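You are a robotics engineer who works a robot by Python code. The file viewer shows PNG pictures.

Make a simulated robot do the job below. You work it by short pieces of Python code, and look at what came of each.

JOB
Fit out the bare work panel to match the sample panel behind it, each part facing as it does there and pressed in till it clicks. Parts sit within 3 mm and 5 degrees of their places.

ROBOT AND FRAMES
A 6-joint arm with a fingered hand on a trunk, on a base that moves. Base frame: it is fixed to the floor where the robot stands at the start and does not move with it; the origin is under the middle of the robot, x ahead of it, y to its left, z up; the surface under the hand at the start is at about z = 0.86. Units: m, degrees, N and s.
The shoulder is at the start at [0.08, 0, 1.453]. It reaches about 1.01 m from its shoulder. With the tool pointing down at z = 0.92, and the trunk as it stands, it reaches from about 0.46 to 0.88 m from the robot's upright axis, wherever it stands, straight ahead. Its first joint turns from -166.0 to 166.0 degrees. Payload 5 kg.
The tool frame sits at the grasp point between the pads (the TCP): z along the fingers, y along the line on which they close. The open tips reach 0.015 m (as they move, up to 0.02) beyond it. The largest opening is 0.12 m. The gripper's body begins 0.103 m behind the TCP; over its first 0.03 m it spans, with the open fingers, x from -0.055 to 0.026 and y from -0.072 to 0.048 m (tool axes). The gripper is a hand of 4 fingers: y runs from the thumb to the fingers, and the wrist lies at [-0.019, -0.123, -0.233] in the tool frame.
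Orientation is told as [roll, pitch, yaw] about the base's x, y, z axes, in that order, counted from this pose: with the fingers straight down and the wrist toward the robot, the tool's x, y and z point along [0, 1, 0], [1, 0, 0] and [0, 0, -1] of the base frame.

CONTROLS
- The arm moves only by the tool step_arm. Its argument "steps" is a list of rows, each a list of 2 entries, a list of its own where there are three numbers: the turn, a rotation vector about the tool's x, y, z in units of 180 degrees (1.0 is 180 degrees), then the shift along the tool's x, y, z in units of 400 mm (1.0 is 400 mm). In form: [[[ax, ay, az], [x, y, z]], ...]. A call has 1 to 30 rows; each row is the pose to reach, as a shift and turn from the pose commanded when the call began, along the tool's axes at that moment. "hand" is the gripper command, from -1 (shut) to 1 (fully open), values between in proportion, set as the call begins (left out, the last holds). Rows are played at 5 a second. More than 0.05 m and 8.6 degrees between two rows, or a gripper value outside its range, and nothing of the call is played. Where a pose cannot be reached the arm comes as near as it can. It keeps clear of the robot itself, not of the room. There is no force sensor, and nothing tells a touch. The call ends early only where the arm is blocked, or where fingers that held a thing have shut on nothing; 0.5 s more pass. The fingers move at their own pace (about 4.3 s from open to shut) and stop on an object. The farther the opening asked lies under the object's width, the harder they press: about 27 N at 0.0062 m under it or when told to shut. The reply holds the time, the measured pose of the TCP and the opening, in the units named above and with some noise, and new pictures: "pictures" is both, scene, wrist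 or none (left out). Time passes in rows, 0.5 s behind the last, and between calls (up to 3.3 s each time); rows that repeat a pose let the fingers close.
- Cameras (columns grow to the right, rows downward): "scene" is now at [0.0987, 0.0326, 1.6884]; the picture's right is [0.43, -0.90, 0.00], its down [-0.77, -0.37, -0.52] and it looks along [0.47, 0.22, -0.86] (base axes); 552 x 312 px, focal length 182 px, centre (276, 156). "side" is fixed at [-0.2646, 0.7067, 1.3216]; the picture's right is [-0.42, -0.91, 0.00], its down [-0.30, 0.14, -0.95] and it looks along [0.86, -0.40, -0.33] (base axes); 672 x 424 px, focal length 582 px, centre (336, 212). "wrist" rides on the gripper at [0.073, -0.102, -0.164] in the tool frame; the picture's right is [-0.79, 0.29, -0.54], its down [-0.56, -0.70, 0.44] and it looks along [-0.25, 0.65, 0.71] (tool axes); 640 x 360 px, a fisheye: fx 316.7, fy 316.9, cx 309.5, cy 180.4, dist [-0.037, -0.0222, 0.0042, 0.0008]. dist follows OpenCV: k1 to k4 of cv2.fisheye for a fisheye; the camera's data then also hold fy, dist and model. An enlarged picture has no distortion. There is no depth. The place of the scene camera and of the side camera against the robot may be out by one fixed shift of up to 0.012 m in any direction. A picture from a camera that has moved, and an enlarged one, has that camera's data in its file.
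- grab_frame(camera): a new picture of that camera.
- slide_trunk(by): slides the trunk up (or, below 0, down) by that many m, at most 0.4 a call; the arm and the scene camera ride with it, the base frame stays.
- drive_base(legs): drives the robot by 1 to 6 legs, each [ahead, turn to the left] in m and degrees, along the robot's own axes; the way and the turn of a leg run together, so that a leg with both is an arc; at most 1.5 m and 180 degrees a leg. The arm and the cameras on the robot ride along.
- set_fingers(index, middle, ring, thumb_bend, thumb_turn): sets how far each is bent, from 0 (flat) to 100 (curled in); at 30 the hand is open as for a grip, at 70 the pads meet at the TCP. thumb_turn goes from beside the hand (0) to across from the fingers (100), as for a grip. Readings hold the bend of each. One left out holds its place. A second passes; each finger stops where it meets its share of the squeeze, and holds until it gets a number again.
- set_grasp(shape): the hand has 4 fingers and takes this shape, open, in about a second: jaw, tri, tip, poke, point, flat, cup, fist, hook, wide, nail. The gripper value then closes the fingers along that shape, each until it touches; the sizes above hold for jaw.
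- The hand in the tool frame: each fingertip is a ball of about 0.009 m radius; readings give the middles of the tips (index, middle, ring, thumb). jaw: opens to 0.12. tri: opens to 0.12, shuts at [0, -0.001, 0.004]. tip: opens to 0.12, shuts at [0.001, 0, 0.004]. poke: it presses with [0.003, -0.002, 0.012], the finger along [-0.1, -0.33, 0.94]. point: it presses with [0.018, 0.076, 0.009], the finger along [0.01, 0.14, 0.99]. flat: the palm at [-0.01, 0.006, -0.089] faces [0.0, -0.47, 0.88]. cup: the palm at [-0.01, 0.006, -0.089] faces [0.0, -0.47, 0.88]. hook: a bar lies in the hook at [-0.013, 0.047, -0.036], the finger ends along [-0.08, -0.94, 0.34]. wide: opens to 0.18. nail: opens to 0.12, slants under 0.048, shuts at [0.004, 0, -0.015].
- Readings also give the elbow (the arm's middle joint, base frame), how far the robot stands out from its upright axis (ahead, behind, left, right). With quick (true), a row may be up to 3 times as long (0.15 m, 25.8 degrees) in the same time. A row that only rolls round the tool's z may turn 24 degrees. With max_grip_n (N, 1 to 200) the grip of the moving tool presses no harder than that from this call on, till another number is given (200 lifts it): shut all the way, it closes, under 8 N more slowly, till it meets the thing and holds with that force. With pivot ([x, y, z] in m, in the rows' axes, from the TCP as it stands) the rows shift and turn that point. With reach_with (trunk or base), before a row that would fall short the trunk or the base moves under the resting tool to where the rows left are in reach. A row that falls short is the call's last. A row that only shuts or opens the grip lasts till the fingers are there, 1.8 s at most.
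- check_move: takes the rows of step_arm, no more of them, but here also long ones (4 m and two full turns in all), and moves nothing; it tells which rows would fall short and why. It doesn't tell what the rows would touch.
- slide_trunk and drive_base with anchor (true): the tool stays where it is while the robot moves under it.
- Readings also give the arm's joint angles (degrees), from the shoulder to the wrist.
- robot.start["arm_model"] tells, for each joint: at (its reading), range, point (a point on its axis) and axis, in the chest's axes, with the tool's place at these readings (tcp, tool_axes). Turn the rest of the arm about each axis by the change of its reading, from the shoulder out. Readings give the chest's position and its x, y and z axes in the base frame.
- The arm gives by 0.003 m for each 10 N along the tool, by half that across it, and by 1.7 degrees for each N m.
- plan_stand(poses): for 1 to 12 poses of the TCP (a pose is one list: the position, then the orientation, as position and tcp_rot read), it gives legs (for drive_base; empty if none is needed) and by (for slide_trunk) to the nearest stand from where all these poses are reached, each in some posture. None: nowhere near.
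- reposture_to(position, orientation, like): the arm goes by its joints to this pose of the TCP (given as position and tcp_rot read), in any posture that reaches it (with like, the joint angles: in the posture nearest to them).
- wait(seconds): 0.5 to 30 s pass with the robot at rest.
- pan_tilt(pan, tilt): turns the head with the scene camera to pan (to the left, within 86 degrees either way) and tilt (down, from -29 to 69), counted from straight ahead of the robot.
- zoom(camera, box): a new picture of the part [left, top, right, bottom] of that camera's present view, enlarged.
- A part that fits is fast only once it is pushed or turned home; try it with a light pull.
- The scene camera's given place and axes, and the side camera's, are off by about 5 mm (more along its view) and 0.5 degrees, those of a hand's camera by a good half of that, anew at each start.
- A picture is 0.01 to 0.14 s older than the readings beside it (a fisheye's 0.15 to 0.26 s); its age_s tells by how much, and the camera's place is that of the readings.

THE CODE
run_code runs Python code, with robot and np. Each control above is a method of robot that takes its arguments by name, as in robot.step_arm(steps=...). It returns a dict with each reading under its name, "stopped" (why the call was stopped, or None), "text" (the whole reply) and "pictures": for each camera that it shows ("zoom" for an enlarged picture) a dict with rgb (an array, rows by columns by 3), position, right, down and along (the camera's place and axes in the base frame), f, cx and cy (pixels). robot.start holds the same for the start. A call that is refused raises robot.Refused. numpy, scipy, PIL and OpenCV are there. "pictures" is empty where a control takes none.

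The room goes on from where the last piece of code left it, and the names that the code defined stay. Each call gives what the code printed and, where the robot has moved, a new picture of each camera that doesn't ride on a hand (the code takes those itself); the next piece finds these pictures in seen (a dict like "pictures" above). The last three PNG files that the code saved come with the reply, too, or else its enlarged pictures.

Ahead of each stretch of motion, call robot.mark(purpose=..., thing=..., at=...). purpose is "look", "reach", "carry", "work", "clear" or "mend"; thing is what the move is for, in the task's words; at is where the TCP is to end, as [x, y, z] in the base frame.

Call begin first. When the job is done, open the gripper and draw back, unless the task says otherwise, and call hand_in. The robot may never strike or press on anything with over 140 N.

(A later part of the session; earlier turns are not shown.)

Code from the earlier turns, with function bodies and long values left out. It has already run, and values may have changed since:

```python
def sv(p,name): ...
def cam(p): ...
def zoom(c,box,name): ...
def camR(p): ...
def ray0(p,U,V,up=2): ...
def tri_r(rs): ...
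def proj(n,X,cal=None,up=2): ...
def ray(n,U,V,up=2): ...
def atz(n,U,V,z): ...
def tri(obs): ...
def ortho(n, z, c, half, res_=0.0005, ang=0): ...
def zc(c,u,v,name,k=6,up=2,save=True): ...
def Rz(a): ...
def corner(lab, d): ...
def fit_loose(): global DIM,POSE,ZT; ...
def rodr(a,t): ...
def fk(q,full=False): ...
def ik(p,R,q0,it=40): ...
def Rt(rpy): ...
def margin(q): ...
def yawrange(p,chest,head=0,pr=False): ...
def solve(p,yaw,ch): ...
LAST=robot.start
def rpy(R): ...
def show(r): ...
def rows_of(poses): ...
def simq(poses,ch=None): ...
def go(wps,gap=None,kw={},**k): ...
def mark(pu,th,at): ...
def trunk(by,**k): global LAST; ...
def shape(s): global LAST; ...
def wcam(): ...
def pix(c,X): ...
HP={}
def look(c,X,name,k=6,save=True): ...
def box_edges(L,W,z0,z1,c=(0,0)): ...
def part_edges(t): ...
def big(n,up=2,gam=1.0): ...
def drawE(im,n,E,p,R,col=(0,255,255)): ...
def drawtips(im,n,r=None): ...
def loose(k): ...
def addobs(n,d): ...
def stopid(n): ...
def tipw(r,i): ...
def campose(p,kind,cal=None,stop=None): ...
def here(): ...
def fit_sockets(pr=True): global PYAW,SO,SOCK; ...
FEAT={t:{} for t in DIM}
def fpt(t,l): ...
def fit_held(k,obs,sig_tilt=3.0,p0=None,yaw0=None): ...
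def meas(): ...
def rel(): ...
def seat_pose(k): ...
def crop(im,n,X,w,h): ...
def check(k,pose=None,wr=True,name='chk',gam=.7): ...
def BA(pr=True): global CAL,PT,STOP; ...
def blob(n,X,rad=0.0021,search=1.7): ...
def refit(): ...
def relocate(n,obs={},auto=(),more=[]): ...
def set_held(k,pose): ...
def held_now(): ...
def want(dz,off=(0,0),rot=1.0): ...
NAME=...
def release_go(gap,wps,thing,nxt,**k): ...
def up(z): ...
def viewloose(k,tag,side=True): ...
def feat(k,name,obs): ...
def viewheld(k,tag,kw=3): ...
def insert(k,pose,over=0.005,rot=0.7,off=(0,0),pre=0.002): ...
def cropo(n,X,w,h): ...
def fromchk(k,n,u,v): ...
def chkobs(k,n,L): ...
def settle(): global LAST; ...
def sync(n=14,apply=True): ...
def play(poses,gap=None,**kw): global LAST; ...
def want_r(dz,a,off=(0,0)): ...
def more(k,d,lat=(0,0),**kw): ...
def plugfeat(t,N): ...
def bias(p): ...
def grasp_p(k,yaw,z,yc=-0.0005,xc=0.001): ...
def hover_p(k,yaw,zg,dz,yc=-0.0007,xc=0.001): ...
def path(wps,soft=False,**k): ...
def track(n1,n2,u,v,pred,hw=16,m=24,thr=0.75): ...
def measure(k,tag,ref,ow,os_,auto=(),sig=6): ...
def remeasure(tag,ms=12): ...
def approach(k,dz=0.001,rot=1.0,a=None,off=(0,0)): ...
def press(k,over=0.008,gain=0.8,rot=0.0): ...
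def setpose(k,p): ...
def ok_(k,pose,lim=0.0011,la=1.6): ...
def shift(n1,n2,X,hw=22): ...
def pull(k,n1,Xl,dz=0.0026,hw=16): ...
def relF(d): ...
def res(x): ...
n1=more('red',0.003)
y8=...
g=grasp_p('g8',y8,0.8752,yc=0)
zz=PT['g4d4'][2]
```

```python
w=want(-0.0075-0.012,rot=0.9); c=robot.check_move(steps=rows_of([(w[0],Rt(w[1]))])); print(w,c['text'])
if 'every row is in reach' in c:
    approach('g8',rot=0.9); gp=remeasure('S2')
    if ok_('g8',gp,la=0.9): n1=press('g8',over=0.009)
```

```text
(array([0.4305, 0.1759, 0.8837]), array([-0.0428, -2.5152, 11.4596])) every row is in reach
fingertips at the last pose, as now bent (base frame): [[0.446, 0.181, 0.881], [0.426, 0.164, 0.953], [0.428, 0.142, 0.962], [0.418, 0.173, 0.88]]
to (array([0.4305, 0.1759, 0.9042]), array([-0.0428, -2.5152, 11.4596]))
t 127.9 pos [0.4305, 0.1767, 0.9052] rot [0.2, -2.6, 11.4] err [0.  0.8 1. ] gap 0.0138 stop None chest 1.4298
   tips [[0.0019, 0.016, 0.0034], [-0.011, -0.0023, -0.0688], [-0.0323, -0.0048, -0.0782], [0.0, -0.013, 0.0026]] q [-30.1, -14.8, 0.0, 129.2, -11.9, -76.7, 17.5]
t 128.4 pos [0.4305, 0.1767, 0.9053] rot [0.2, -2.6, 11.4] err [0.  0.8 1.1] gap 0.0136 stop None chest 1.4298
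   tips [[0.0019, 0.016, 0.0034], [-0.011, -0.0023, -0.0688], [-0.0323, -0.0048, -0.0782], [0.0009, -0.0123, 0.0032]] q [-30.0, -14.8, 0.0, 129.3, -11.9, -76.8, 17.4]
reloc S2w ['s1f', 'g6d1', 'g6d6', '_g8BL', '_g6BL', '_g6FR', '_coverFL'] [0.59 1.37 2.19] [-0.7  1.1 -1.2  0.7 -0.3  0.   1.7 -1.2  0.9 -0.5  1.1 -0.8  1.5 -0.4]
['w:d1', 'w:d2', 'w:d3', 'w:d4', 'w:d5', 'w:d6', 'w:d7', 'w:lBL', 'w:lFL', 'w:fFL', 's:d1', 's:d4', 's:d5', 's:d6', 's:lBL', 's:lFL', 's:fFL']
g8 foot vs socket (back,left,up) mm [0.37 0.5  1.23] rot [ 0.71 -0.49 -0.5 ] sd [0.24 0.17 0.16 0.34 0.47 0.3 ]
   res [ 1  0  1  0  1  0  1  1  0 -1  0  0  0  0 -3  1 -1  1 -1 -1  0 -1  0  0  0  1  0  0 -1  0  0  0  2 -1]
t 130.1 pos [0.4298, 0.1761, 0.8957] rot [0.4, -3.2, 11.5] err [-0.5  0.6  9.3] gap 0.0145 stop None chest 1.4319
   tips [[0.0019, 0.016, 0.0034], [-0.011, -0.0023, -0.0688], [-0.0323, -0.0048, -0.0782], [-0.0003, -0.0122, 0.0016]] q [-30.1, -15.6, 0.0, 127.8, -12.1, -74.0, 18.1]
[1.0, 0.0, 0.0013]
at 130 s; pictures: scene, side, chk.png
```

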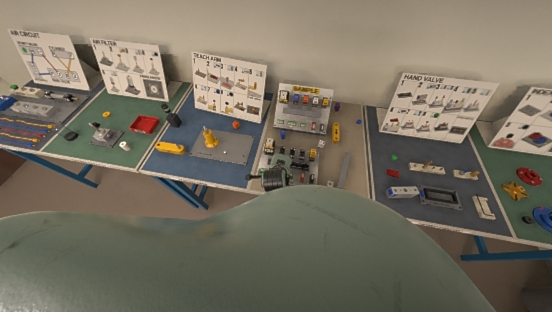

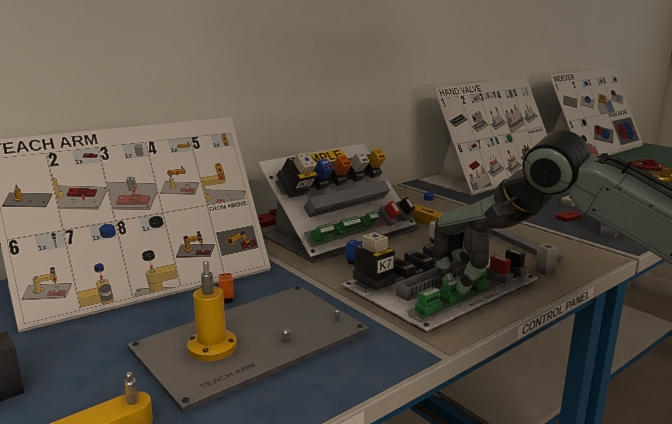

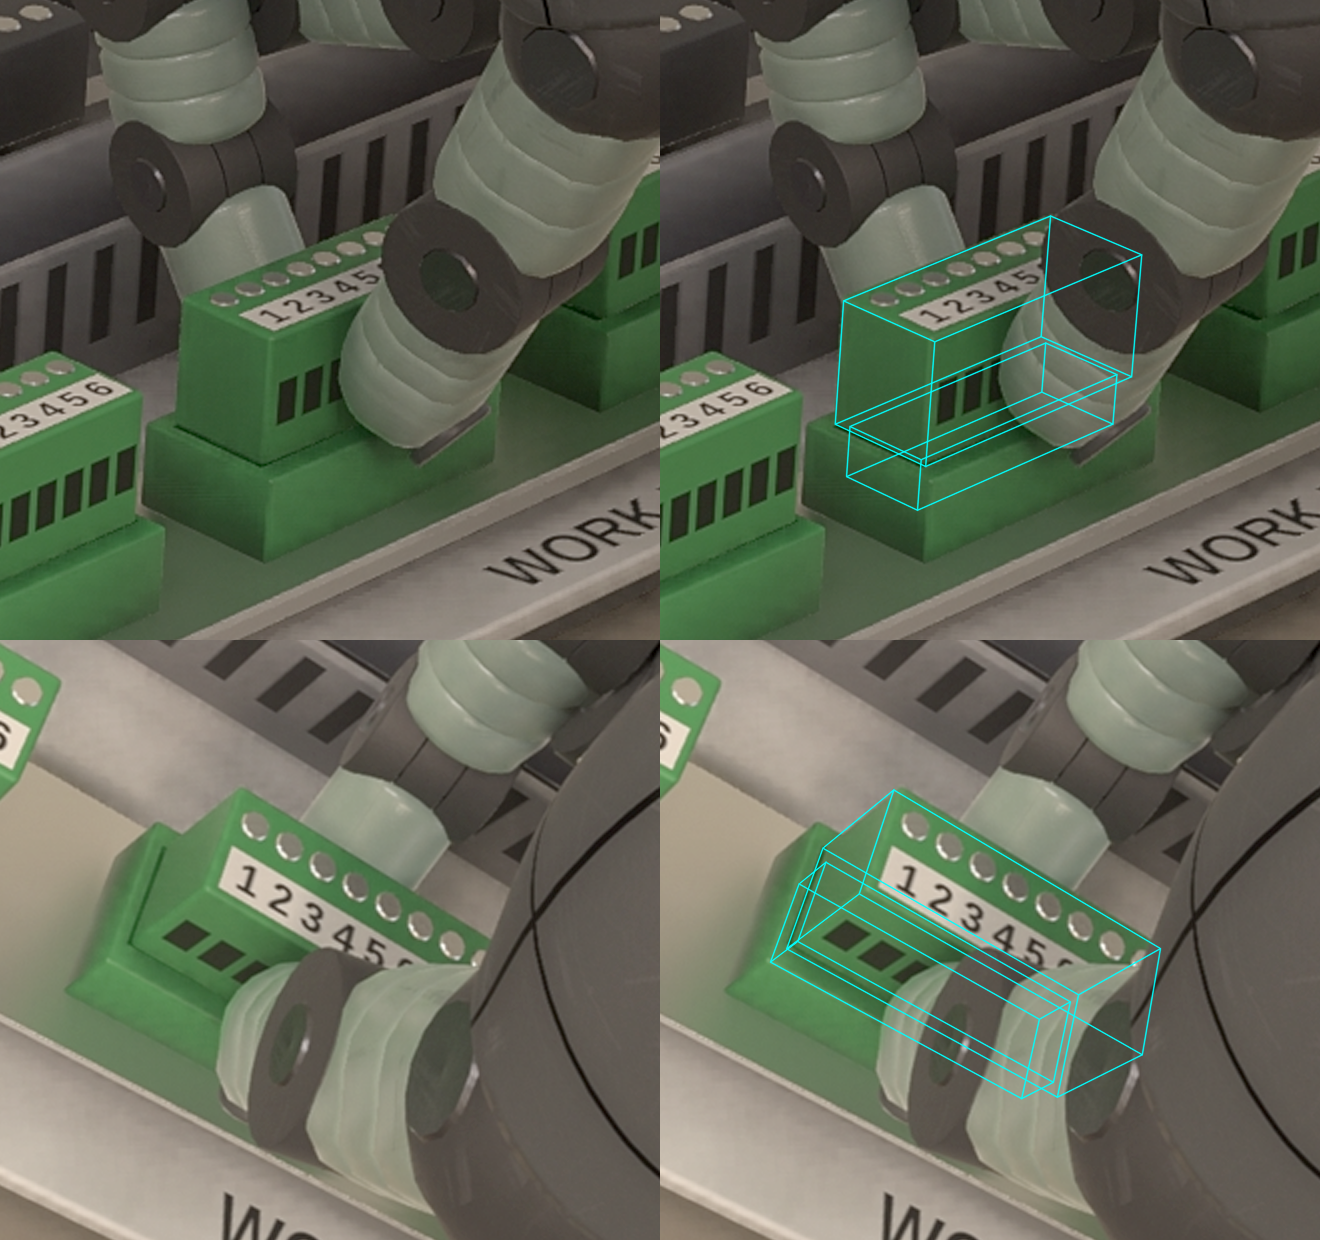

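```python
for ch in(1.49,1.5,1.51,1.52):
    print(ch,[(nm,ok,round(margin(q),1),round(q[2])) for nm,(q,ok) in(('orhov',solve([.571,.157,.955],-75.6,ch)),('white',solve([.685,.039,.8845],88.4,ch)),('blue',solve([.657,.246,.8845],35.5,ch)),('cover',solve([.6,-.107,.868],92,ch)))])
if pull('g8',n1,[0,.012,.026],hw=14):
    yo=POSE['orange'][2]-90; g=grasp_p('orange',yo,0.8845,yc=0)
    release_go(0.038,[up(0.95),([.47,.35,.955],45),(np.r_[g[:2],.955],yo),(np.r_[g[:2],.925],yo)],'g8','orange',blend=0.03,soft=True)
    viewloose('orange','T')
```

```text
1.49 [('orhov', True, np.float64(1.1), 86), ('white', True, np.float64(28.8), 39), ('blue', True, np.float64(54.0), 77), ('cover', True, np.float64(14.9), 51)]
1.5 [('orhov', True, np.float64(2.3), 85), ('white', True, np.float64(31.0), 35), ('blue', True, np.float64(55.6), 75), ('cover', True, np.float64(16.6), 49)]
1.51 [('orhov', True, np.float64(3.6), 83), ('white', True, np.float64(29.0), 31), ('blue', True, np.float64(57.3), 73), ('cover', True, np.float64(18.5), 46)]
1.52 [('orhov', True, np.float64(4.8), 82), ('white', True, np.float64(23.1), 25), ('blue', True, np.float64(59.0), 71), ('cover', True, np.float64(20.5), 42)]
t 131.3 pos [0.4299, 0.1768, 0.8965] rot [0.1, -2.5, 11.4] err [-0.4  1.3 -1.5] gap 0.0138 stop None chest 1.431
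   tips [[0.0019, 0.016, 0.0034], [-0.011, -0.0023, -0.0688], [-0.0323, -0.0048, -0.0782], [-0.0003, -0.0122, 0.0016]] q [-30.1, -15.2, 0.0, 128.2, -12.0, -75.3, 17.8]
chest tilt [1.0, 0.0001, -0.0002]
  moved right 0.00 up 0.07 mm (match 0.98)
t 133.0 pos [0.43, 0.1751, 0.8978] rot [0.2, -2.6, 11.4] err [-0.3 -0.4 -0.2] gap 0.0384 stop None chest 1.4312
   tips [[0.0001, 0.0278, 0.0046], [-0.0109, -0.004, -0.0554], [-0.0334, -0.0081, -0.0665], [0.0003, -0.0294, 0.0038]] q [-30.1, -15.1, 0.0, 128.4, -12.0, -75.6, 17.7]
t 136.3 pos [0.6077, 0.5103, 0.9245] rot [0.2, 0.1, 78.3] err [-1.9 -0.2 -0.5] gap 0.0384 stop None chest 1.4312
   tips [[0.0001, 0.0278, 0.0046], [-0.0109, -0.004, -0.0554], [-0.034, -0.0077, -0.065], [0.0003, -0.0294, 0.0038]] q [-36.4, 43.5, 0.0, 52.5, 25.7, -68.9, -45.4]
at 136 s; pictures: scene, side, chk.png, v.png
```

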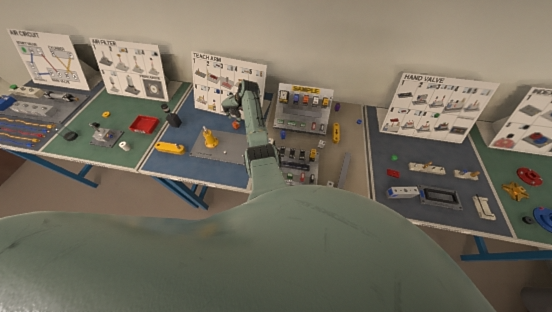

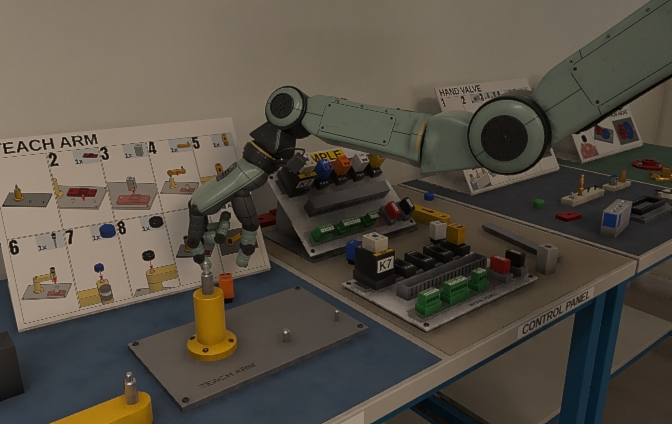

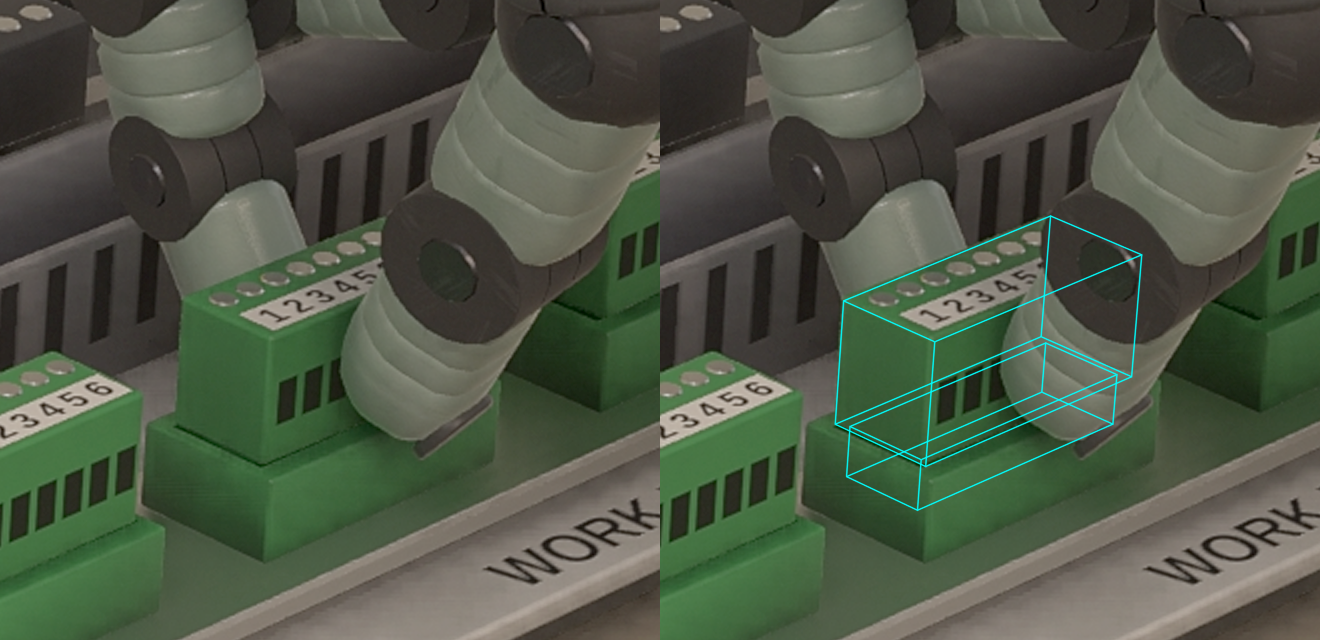

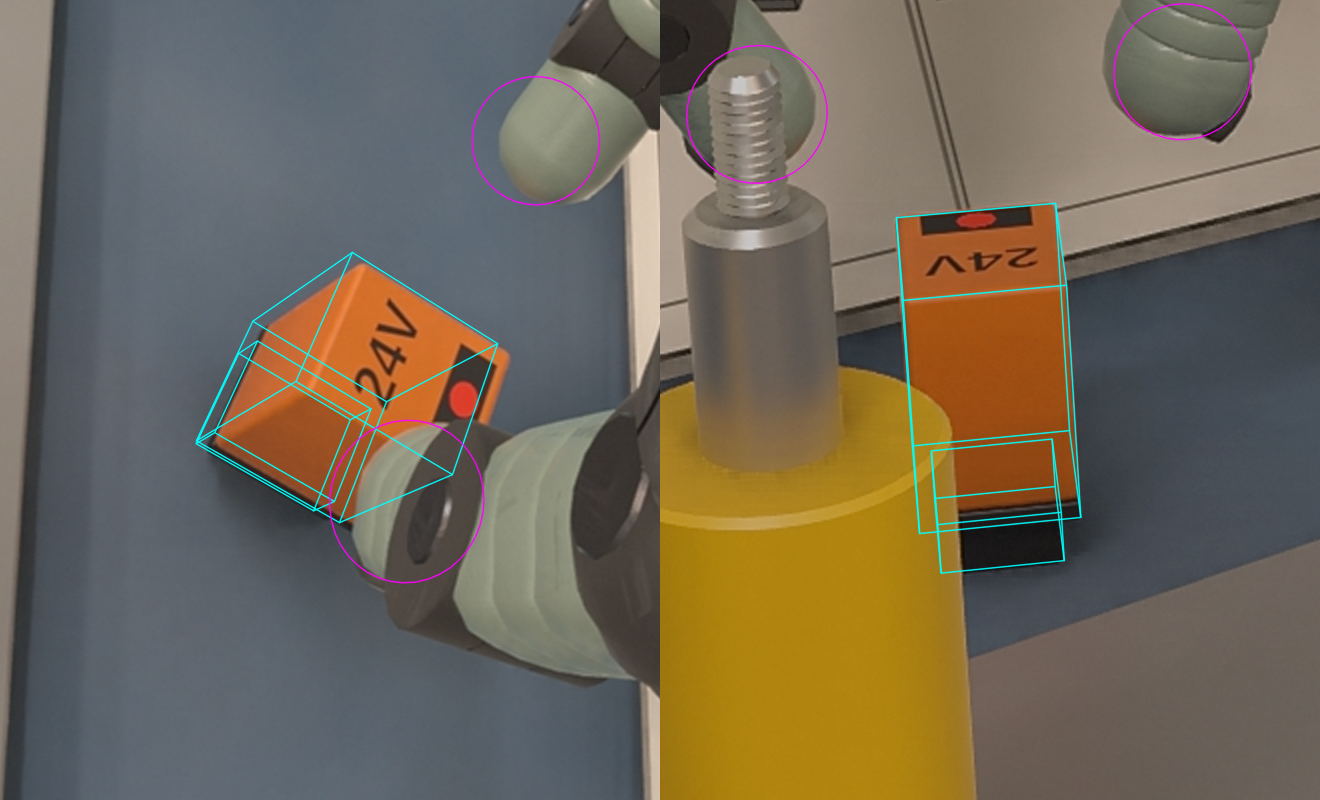

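```python
g=grasp_p('orange',yo,0.8845,yc=0); mark('reach',NAME['orange'],g)
go([(g,yo)],v=0.018); play(here(),gap=0)
if 0.012<LAST['finger_gap']<0.025:
    h=hover_p('orange',PYAW-90,0.8845,0.007,yc=0); mark('carry',NAME['orange'],h)
    trunk(0.08)
    go([([.625,.29,.965],-5),([.605,.185,.955],-62),(h+[0,0,.016],PYAW-90),(h,PYAW-90)],blend=0.04,soft=True,w=8)
    settle(); viewheld('orange','U')
```

```text
t 137.6 pos [0.6098, 0.5101, 0.8848] rot [0.1, 0.1, 78.3] err [ 0.2 -0.4  0. ] gap 0.0384 stop None chest 1.4312
   tips [[0.0001, 0.0278, 0.0046], [-0.0109, -0.004, -0.0554], [-0.034, -0.0077, -0.065], [0.0003, -0.0294, 0.0038]] q [-36.4, 44.3, 0.0, 44.2, 27.2, -62.3, -49.0]
t 139.3 pos [0.6097, 0.51, 0.8848] rot [0.1, 0.1, 78.3] err [ 0.1 -0.5  0. ] gap 0.0185 stop None chest 1.4312
   tips [[0.0019, 0.018, 0.0039], [-0.0112, -0.0039, -0.0628], [-0.0329, -0.0078, -0.0721], [0.0002, -0.0163, 0.0033]] q [-36.4, 44.2, 0.0, 44.3, 27.1, -62.3, -49.0]
t 140.9 pos [0.6105, 0.5103, 0.9645] rot [0.1, 0.0, 78.3] err [ 0.9 -0.2 -0.3] gap 0.0175 stop None chest 1.5083
   tips [[0.0091, 0.0179, 0.0046], [-0.0108, -0.0028, -0.0689], [-0.0325, -0.0052, -0.0787], [-0.0025, -0.0138, 0.0024]] q [-36.3, 44.3, 0.0, 44.4, 27.1, -62.3, -49.0]
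t 145.9 pos [0.5686, 0.1579, 0.9246] rot [0.0, -0.1, -75.5] err [-0.7  0.4 -0.2] gap 0.0171 stop None chest 1.5082
   tips [[0.0009, 0.0182, 0.0036], [-0.0108, -0.0028, -0.0689], [-0.0325, -0.0052, -0.0787], [0.0041, -0.0163, 0.003]] q [-31.7, 19.9, 0.0, 79.8, -37.3, -108.1, 97.9]
t 146.4 pos [0.5688, 0.158, 0.9249] rot [0.0, -0.1, -75.4] err [-0.5  0.5  0.1] gap 0.0166 stop None chest 1.5082
   tips [[0.0009, 0.0182, 0.0036], [-0.0108, -0.0028, -0.0689], [-0.0325, -0.0052, -0.0787], [0.0009, -0.0155, 0.0031]] q [-31.7, 19.9, 0.0, 79.9, -37.3, -108.1, 97.8]
at 146 s; pictures: scene, side, Uw.png, Us.png
```

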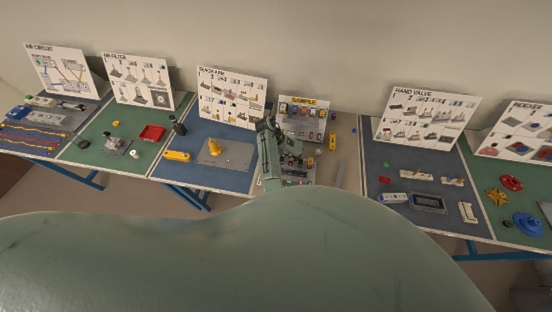

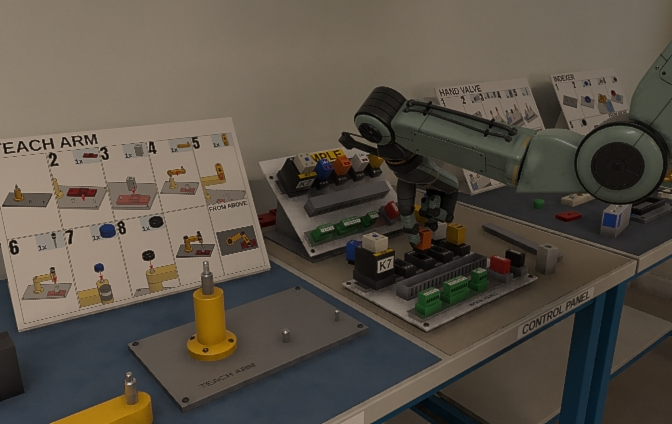

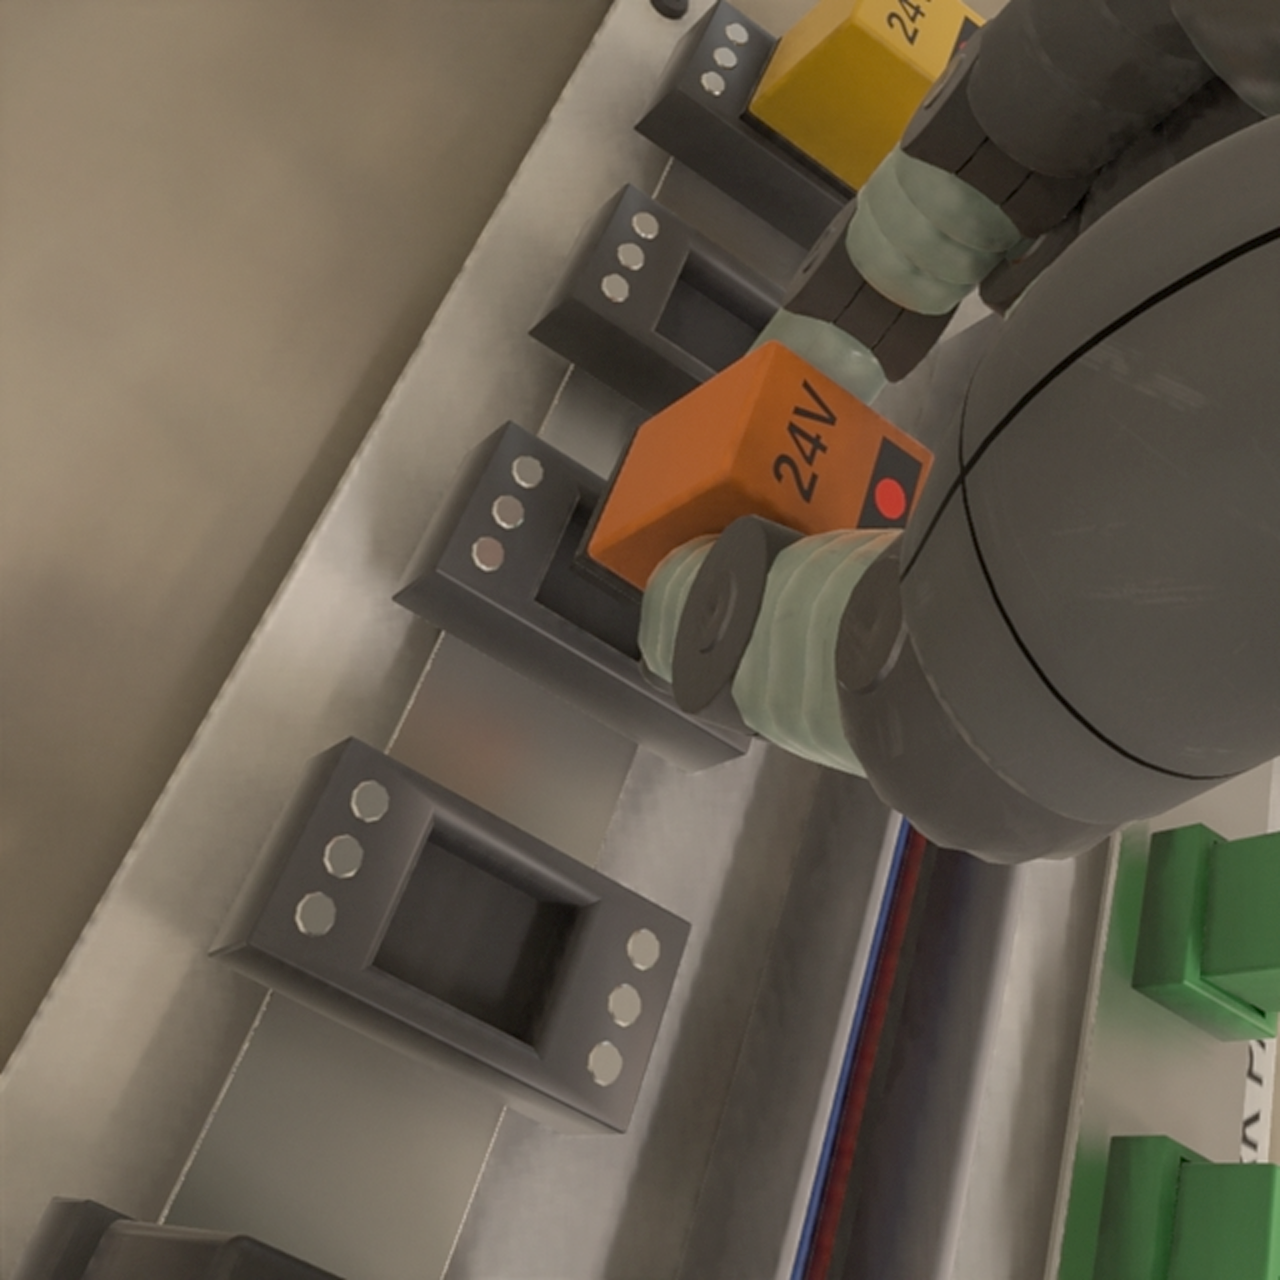

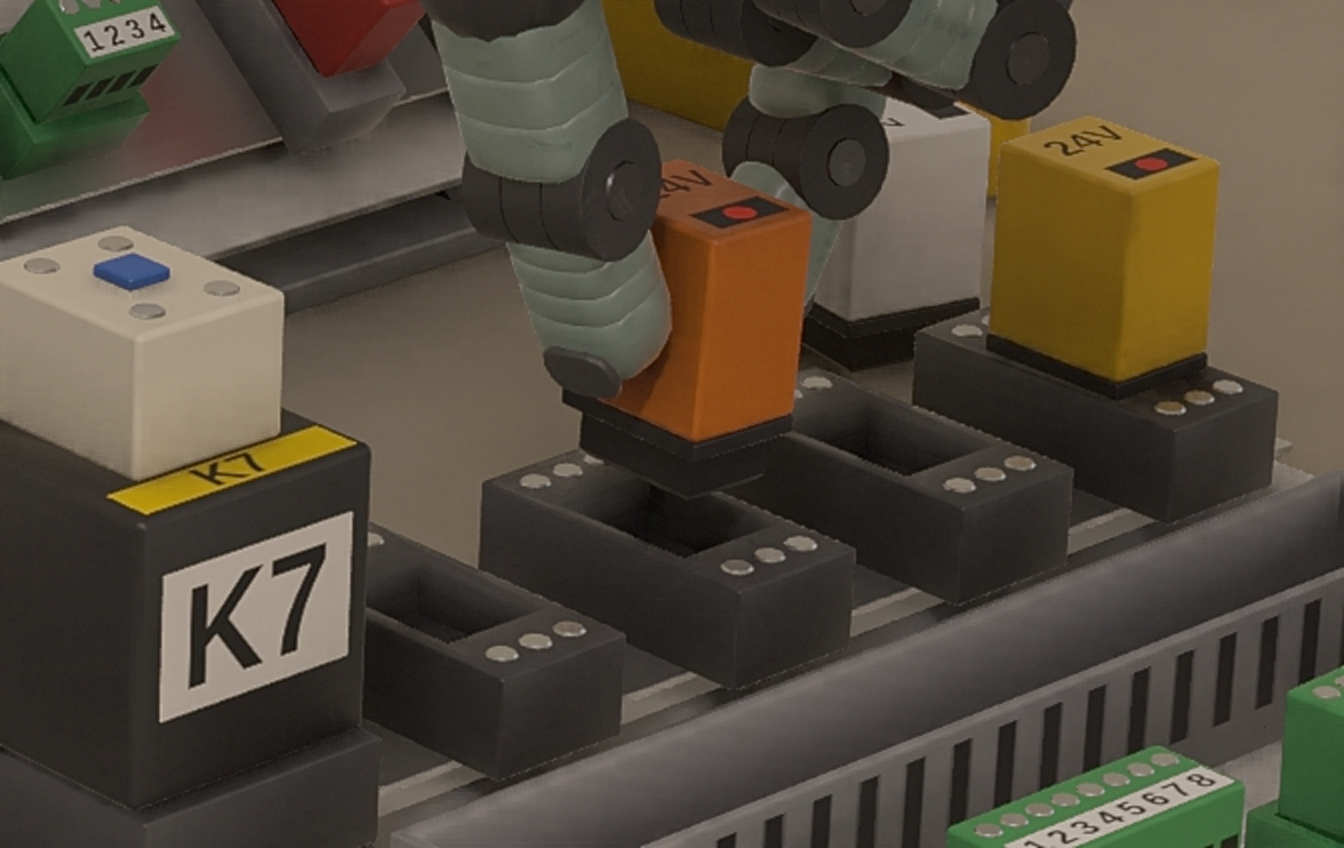

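```python
gp=measure('orange','U',{'s1b':(343,856),'s1f':(624,1004),'s2b':(508,511),'s3b':(630,256),'s4b':(725,58)},
 {'led':(890,498),'rBR':(884,435),'rFR':(923,463),'tBR':(772,338),'tFR':(937,456),'hBL':(572,564)},
 {'led':(739,212),'rBL':(690,214),'rBR':(759,196),'rFR':(787,209),'rFL':(720,230),'tBR':(680,157),'tFR':(814,210),'hBL':(561,402),'hFL':(694,459),'hFR':(792,429),'gFR':(793,414),'fBL':(580,449),'fFL':(686,498),'fFR':(763,475)})
if ok_('orange',gp,0.004,7):
    approach('orange',rot=0.9); gp=remeasure('U2')
    if ok_('orange',gp): n1=press('orange',over=0.009)
```

```text
reloc Uw ['s1b', 's1f', 's2b', 's3b', 's4b'] [-0.69 -1.17  1.15] [-0.1 -0.6  0.6  0.2 -0.3  0.2 -0.1 -0.6 -0.5  0.8]
orange foot vs socket (back,left,up) mm [ 0.39 -0.79  8.58] rot [ 1.92 -1.54  0.05] sd [0.18 0.18 0.09 0.29 0.28 0.39]
   res [-1  0 -1  2 -2  0  2  1 -4 -4  3  0  0 -1 -1  1 -2 -1  2 -1  0 -2  2  2 -1  2  0 -1 -1  1  0  1  0  1 -1 -1  2 -1  1 -2]
to (array([0.5692, 0.1592, 0.9172]), array([ -1.3829,  -1.7242, -75.6088]))
t 147.3 pos [0.5687, 0.1595, 0.9181] rot [-1.4, -1.7, -75.4] err [-0.5  0.3  0.9] gap 0.0166 stop None chest 1.5082
   tips [[0.0009, 0.0182, 0.0036], [-0.0108, -0.0028, -0.0689], [-0.0325, -0.0052, -0.0787], [0.0009, -0.0155, 0.0031]] q [-32.4, 21.1, 0.0, 76.3, -38.3, -108.0, 98.6]
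t 147.8 pos [0.5687, 0.1594, 0.9181] rot [-1.4, -1.6, -75.4] err [-0.5  0.2  0.9] gap 0.0166 stop None chest 1.5082
   tips [[0.0018, 0.0179, 0.004], [-0.0108, -0.0028, -0.0689], [-0.0325, -0.0052, -0.0787], [0.0009, -0.0155, 0.0031]] q [-32.4, 21.0, 0.0, 76.4, -38.2, -108.0, 98.6]
reloc U2w ['s1b', 's1f', 's2b', 's3b', 's4b'] [-0.71 -0.92  0.28] [-0.1 -0.3  0.7  0.  -0.1  0.6  0.  -0.5 -1.   0.1]
['w:led', 'w:rBR', 'w:rFR', 'w:tBR', 'w:tFR', 's:led', 's:rBL', 's:rBR', 's:rFR', 's:rFL', 's:tBR', 's:tFR', 's:hBL', 's:hFL', 's:gFR']
orange foot vs socket (back,left,up) mm [-0.12  0.35  1.51] rot [ 0.51 -0.57  1.02] sd [0.29 0.33 0.1  0.43 0.39 0.47]
   res [-1  1 -1  2 -3  0  4  1 -4 -5  0 -1 -1  0 -2 -2  2 -1  1 -3  1  1  0  3  0 -1  0  1  2 -1]
t 149.4 pos [0.5704, 0.1604, 0.9087] rot [-1.0, -1.9, -75.6] err [1.  1.5 9.5] gap 0.0176 stop None chest 1.5101
   tips [[0.0018, 0.0179, 0.004], [-0.0108, -0.0028, -0.0689], [-0.0325, -0.0052, -0.0787], [0.0002, -0.0162, 0.0031]] q [-32.4, 21.2, 0.0, 74.2, -38.0, -106.3, 100.1]
[1.0, 0.0001, 0.0019]
at 149 s; pictures: scene, side, chk.png
```

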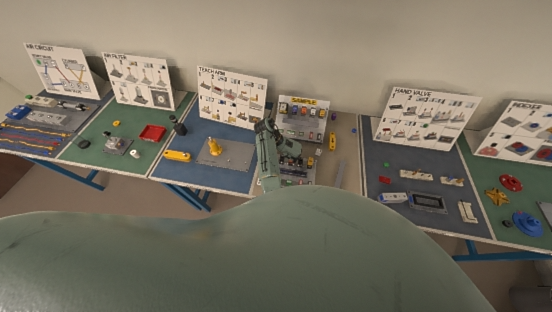

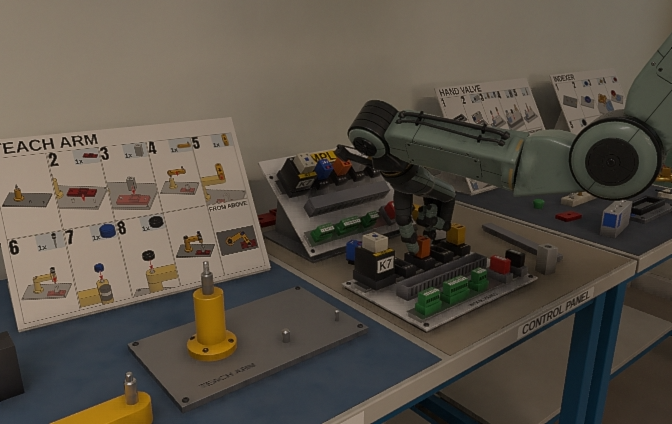

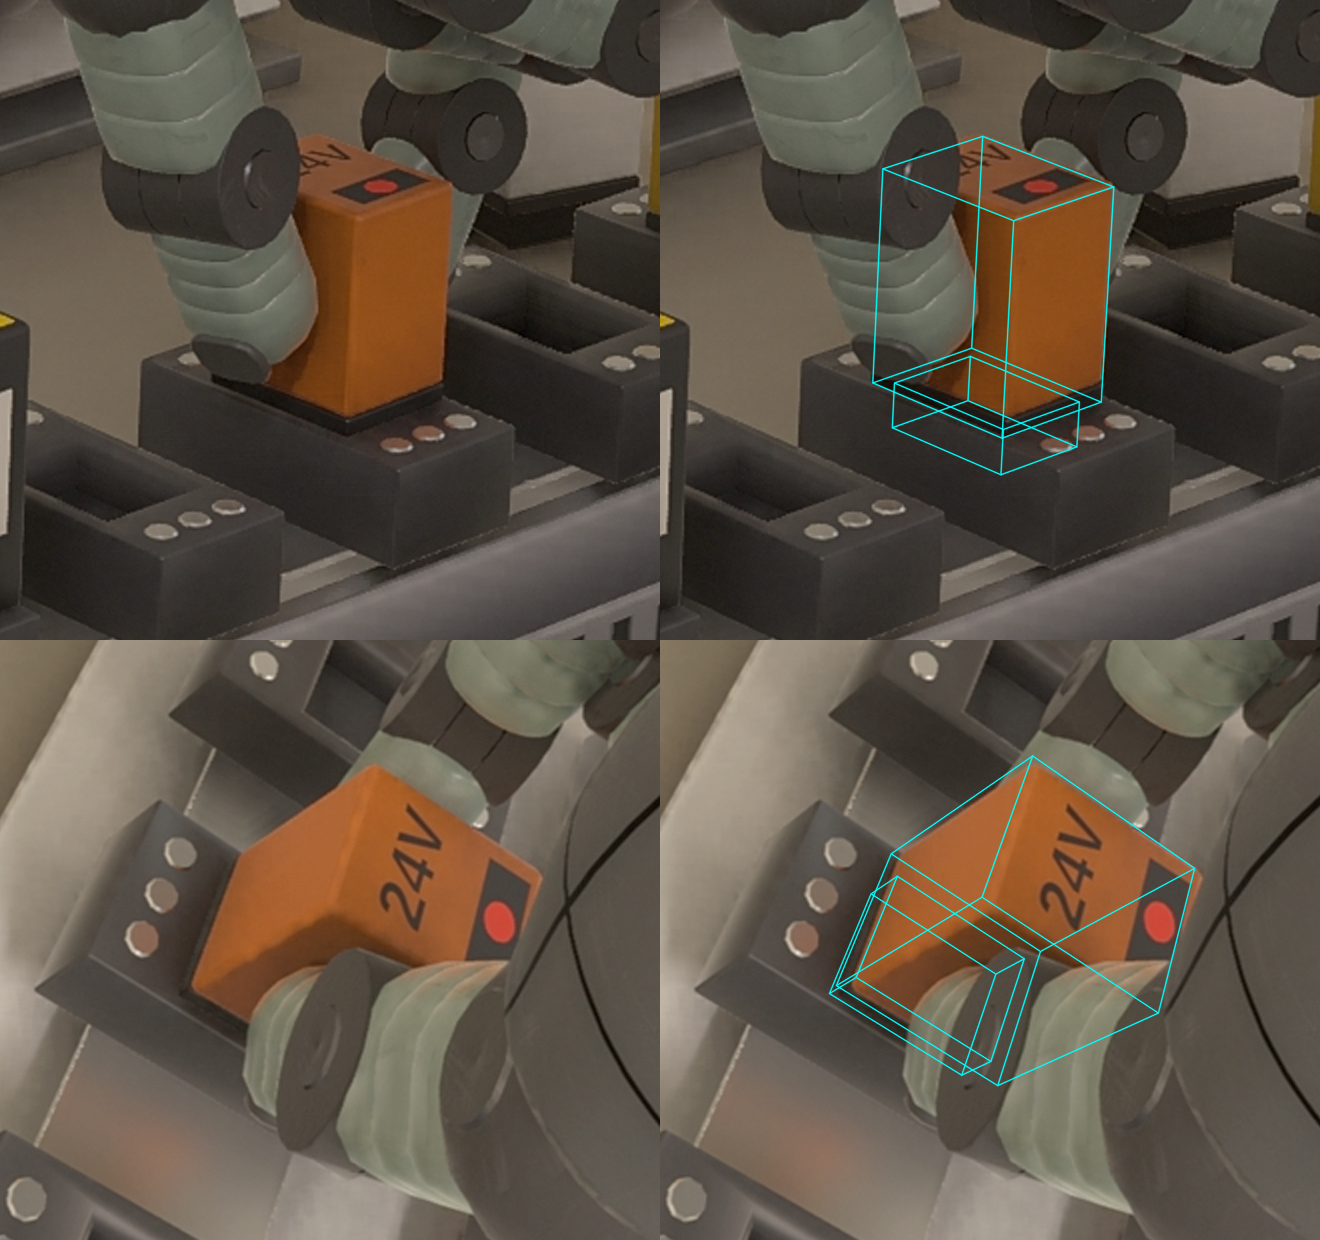

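```python
def totool(n,X): return HP[n][1].T@(X-HP[n][0])
for tag,dw,ds in(('M',(797,271),(472,195)),('Q',(793,258),(468,187)),('O',(809,257),(498,183)),('N',(941,193),None)):
    if ds: X,e=tri([(tag+'w',*dw),(tag+'s',*ds)]); print(tag,'DIP',totool(tag+'w',X)*1000,e[0]*1000)
for tag,dw,ds in(('M',(926,92),(424,5)),('Q',(917,86),(423,-3)),('O',(936,80),(451,10))):
    X,e=tri([(tag+'w',*dw),(tag+'s',*ds)]); print(tag,'PIP',totool(tag+'w',X)*1000,e[0]*1000); xp=totool(tag+'w',X)[0]
for nm,uv in(('DIP',(941,193)),('PIP',(1060,35))):
    o,d=ray('Nw',*uv); o=totool('Nw',o); d=HP['Nw'][1].T@d; print('open 45',nm,(o+d*(xp-o[0])/d[0])*1000)
Rb=Rt([0,0,POSE['blue'][2]]); gb=np.r_[POSE['blue'][:2],0.8845]
for nm,a,b in(('lFL',(886,460),(243,530)),('lFR',(979,492),(381,494)),('d1',(907,428),(222,477)),('d6',(986,457),(343,445))):
    X,e=tri([('r2',*a),('s2',*b)]); print(nm,X,Rb.T@(X-gb)*1000,e[0]*1000)
```

```text
M DIP [ 10.3064  32.0789 -10.4079] 0.4364955503207876
Q DIP [ 10.7985  30.9143 -10.8923] 0.4642122144146066
O DIP [ 11.1135  29.8819 -11.3097] 0.4177951895333445
M PIP [ 14.6834  41.3466 -39.6501] 0.3944318265317718
Q PIP [ 15.2083  39.1561 -39.657 ] 0.3296907548824002
O PIP [ 14.9088  39.7668 -39.6926] 0.6219457837486564
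open 45 DIP [ 14.9088  28.2801 -24.5435]
open 45 PIP [ 14.9088  45.1949 -43.4068]
lFL [0.6952 0.299  0.9121] [ 20.8275  61.6022 -27.5952] 0.7633354310775484
lFR [0.7039 0.2698 0.9114] [ -8.0027  51.653  -26.8644] 0.22730911537027562
d1 [0.7046 0.2992 0.9187] [ 15.5274  69.2864 -34.1867] 0.489725083504312
d6 [0.7112 0.2741 0.9187] [ -8.7844  60.069  -34.2125] 0.05792840423084954
at 149 s; pictures: none, as the robot has not moved
```

```python
o,d=ray('Us',1025,58); o=totool('Us',o); d=HP['Us'][1].T@d
for xx in(-.044,-.05,-.055): print('ring knuckle',(o+d*(xx-o[0])/d[0])*1000)
for nm,a,b in(('g8 lFL',(1060,524),(506,457)),('g8 lFR',(1170,565),(680,411))):
    X,e=tri([('r2',*a),('s2',*b)]); print(nm,Rb.T@(X-gb)*1000,e[0]*1000)
POSE['blue'][2]-=0.5
if pull('orange',n1,[-.008,0,.043],hw=16):
    yb=POSE['blue'][2]; g=grasp_p('blue',yb,0.891,yc=0)
    release_go(0.038,[up(0.948),(np.r_[g[:2],.948],yb),(np.r_[g[:2],.92],yb)],'orange','blue',blend=0.012,soft=True,w=8)
    viewloose('blue','V'); look('side',g+[0,0,.04],'V2',k=4)
```

```text
ring knuckle [-44.      22.6992 -43.049 ]
ring knuckle [-50.      15.3941 -46.3313]
ring knuckle [-55.       9.3066 -49.0666]
g8 lFL [-33.542   40.9285 -27.5437] 0.2952788048489945
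g8 lFR [-71.4354  26.6083 -27.0083] 0.09479041356554269
t 150.6 pos [0.5696, 0.1592, 0.9101] rot [-1.4, -1.7, -75.5] err [ 0.2  0.3 -0.7] gap 0.0175 stop None chest 1.5089
   tips [[0.0018, 0.0179, 0.004], [-0.0108, -0.0028, -0.0689], [-0.0325, -0.0052, -0.0787], [0.0002, -0.0162, 0.0031]] q [-32.4, 21.1, 0.0, 74.9, -38.0, -107.0, 99.6]
chest tilt [1.0, -0.0001, -0.0003]
  moved right 0.00 up -0.00 mm (match 1.00)
t 152.3 pos [0.5677, 0.1592, 0.9111] rot [-1.4, -1.7, -75.4] err [-1.7  0.3  0.3] gap 0.0414 stop None chest 1.509
   tips [[0.0011, 0.0289, 0.0037], [-0.0105, -0.0034, -0.0579], [-0.0333, -0.0091, -0.0659], [0.0002, -0.0302, 0.0031]] q [-32.4, 21.0, 0.0, 75.3, -38.0, -107.1, 99.3]
t 156.3 pos [0.6559, 0.2463, 0.9203] rot [0.4, 0.0, 35.2] err [-1.2 -0.3  0.3] gap 0.0413 stop None chest 1.5086
   tips [[0.0003, 0.0283, 0.0042], [-0.011, -0.0041, -0.0558], [-0.0333, -0.0091, -0.0659], [0.0002, -0.0302, 0.0031]] q [-18.0, 19.4, 0.0, 79.7, 11.7, -63.9, -19.0]
at 156 s; pictures: scene, side, chk.png, v.png, V2.png
```

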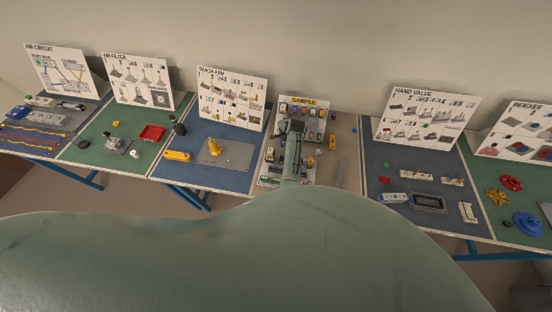

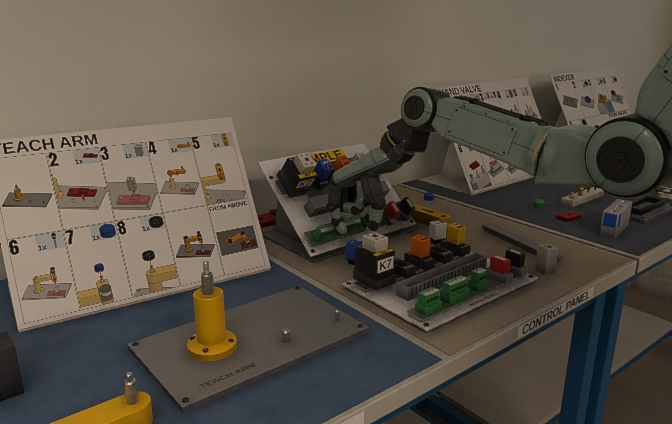

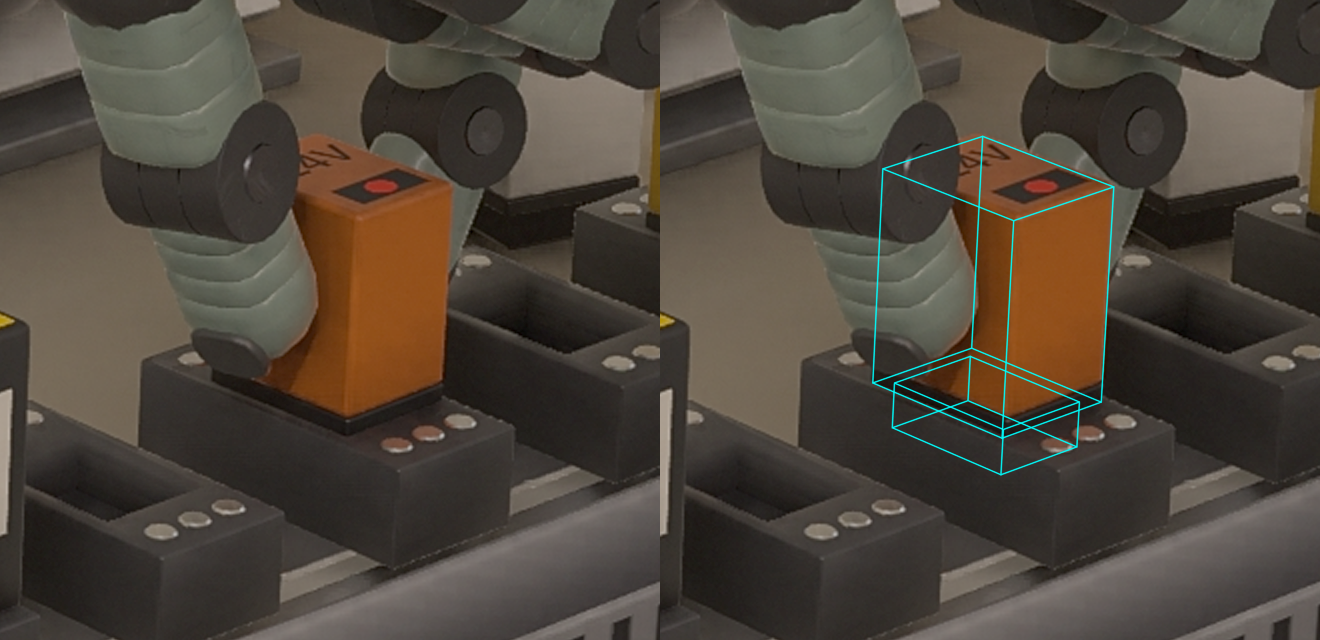

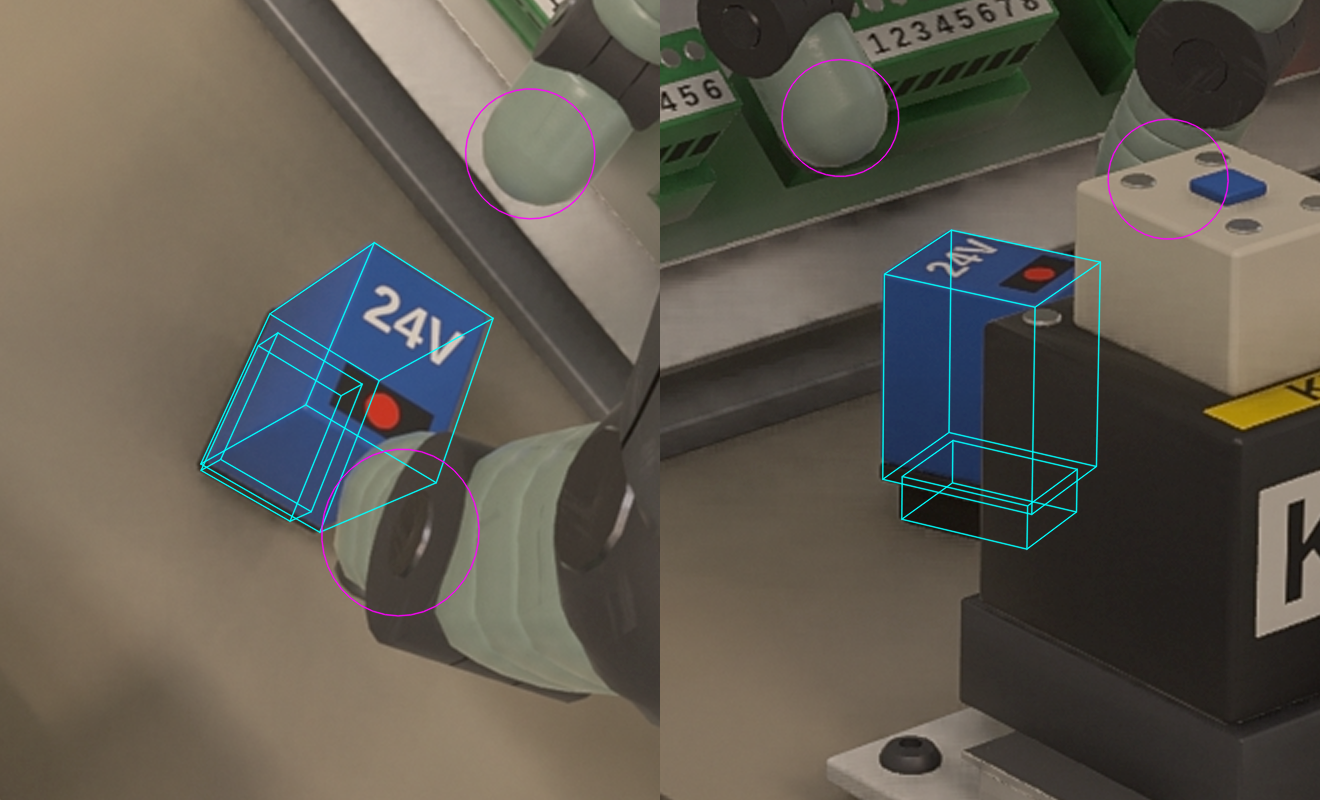

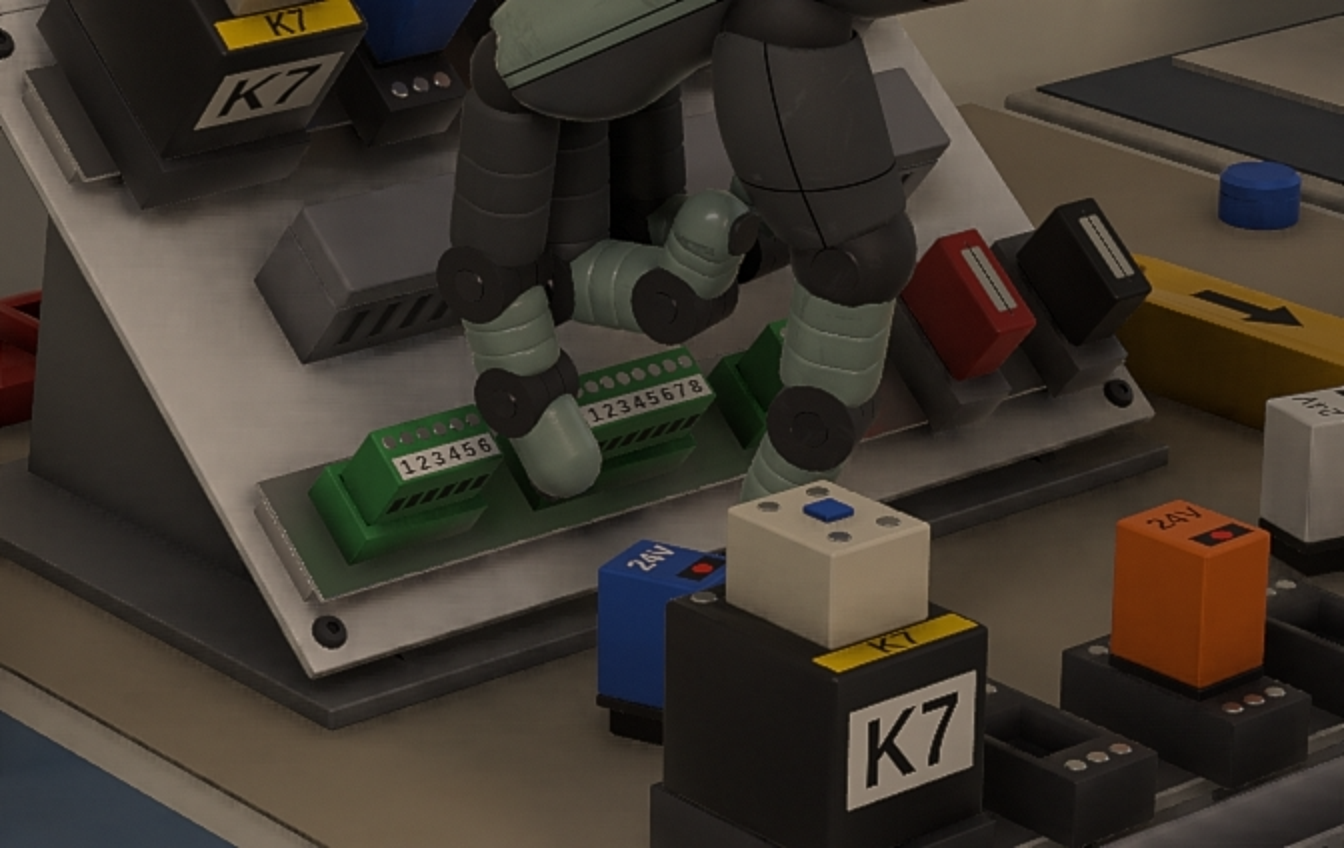

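```python
g=grasp_p('blue',yb,0.891,yc=0); print(g)
mark('reach',NAME['blue'],g)
go([(g,yb)],v=0.018); play(here(),gap=0)
viewloose('blue','W0')
h=hover_p('blue',PYAW,0.891,0.007,yc=0); print(h)
```

```text
[0.6571 0.2466 0.8912]
t 157.5 pos [0.657, 0.247, 0.8934] rot [0.4, 0.0, 35.2] err [-0.1  0.4  2.2] gap 0.0413 stop None chest 1.5086
   tips [[0.0003, 0.0283, 0.0042], [-0.011, -0.0041, -0.0558], [-0.0333, -0.0091, -0.0659], [0.0002, -0.0302, 0.0031]] q [-18.0, 19.4, 0.0, 75.0, 12.2, -59.3, -20.1]
t 159.2 pos [0.6569, 0.2469, 0.8934] rot [0.3, 0.0, 35.1] err [-0.2  0.3  2.2] gap 0.0247 stop None chest 1.5086
   tips [[0.0087, 0.0209, 0.0053], [-0.011, -0.0041, -0.0641], [-0.0329, -0.0076, -0.0718], [-0.0021, -0.0171, 0.0034]] q [-18.1, 19.4, 0.0, 75.0, 12.2, -59.3, -20.0]
[0.558  0.2053 0.9313]
at 159 s; pictures: scene, side, v.png
```

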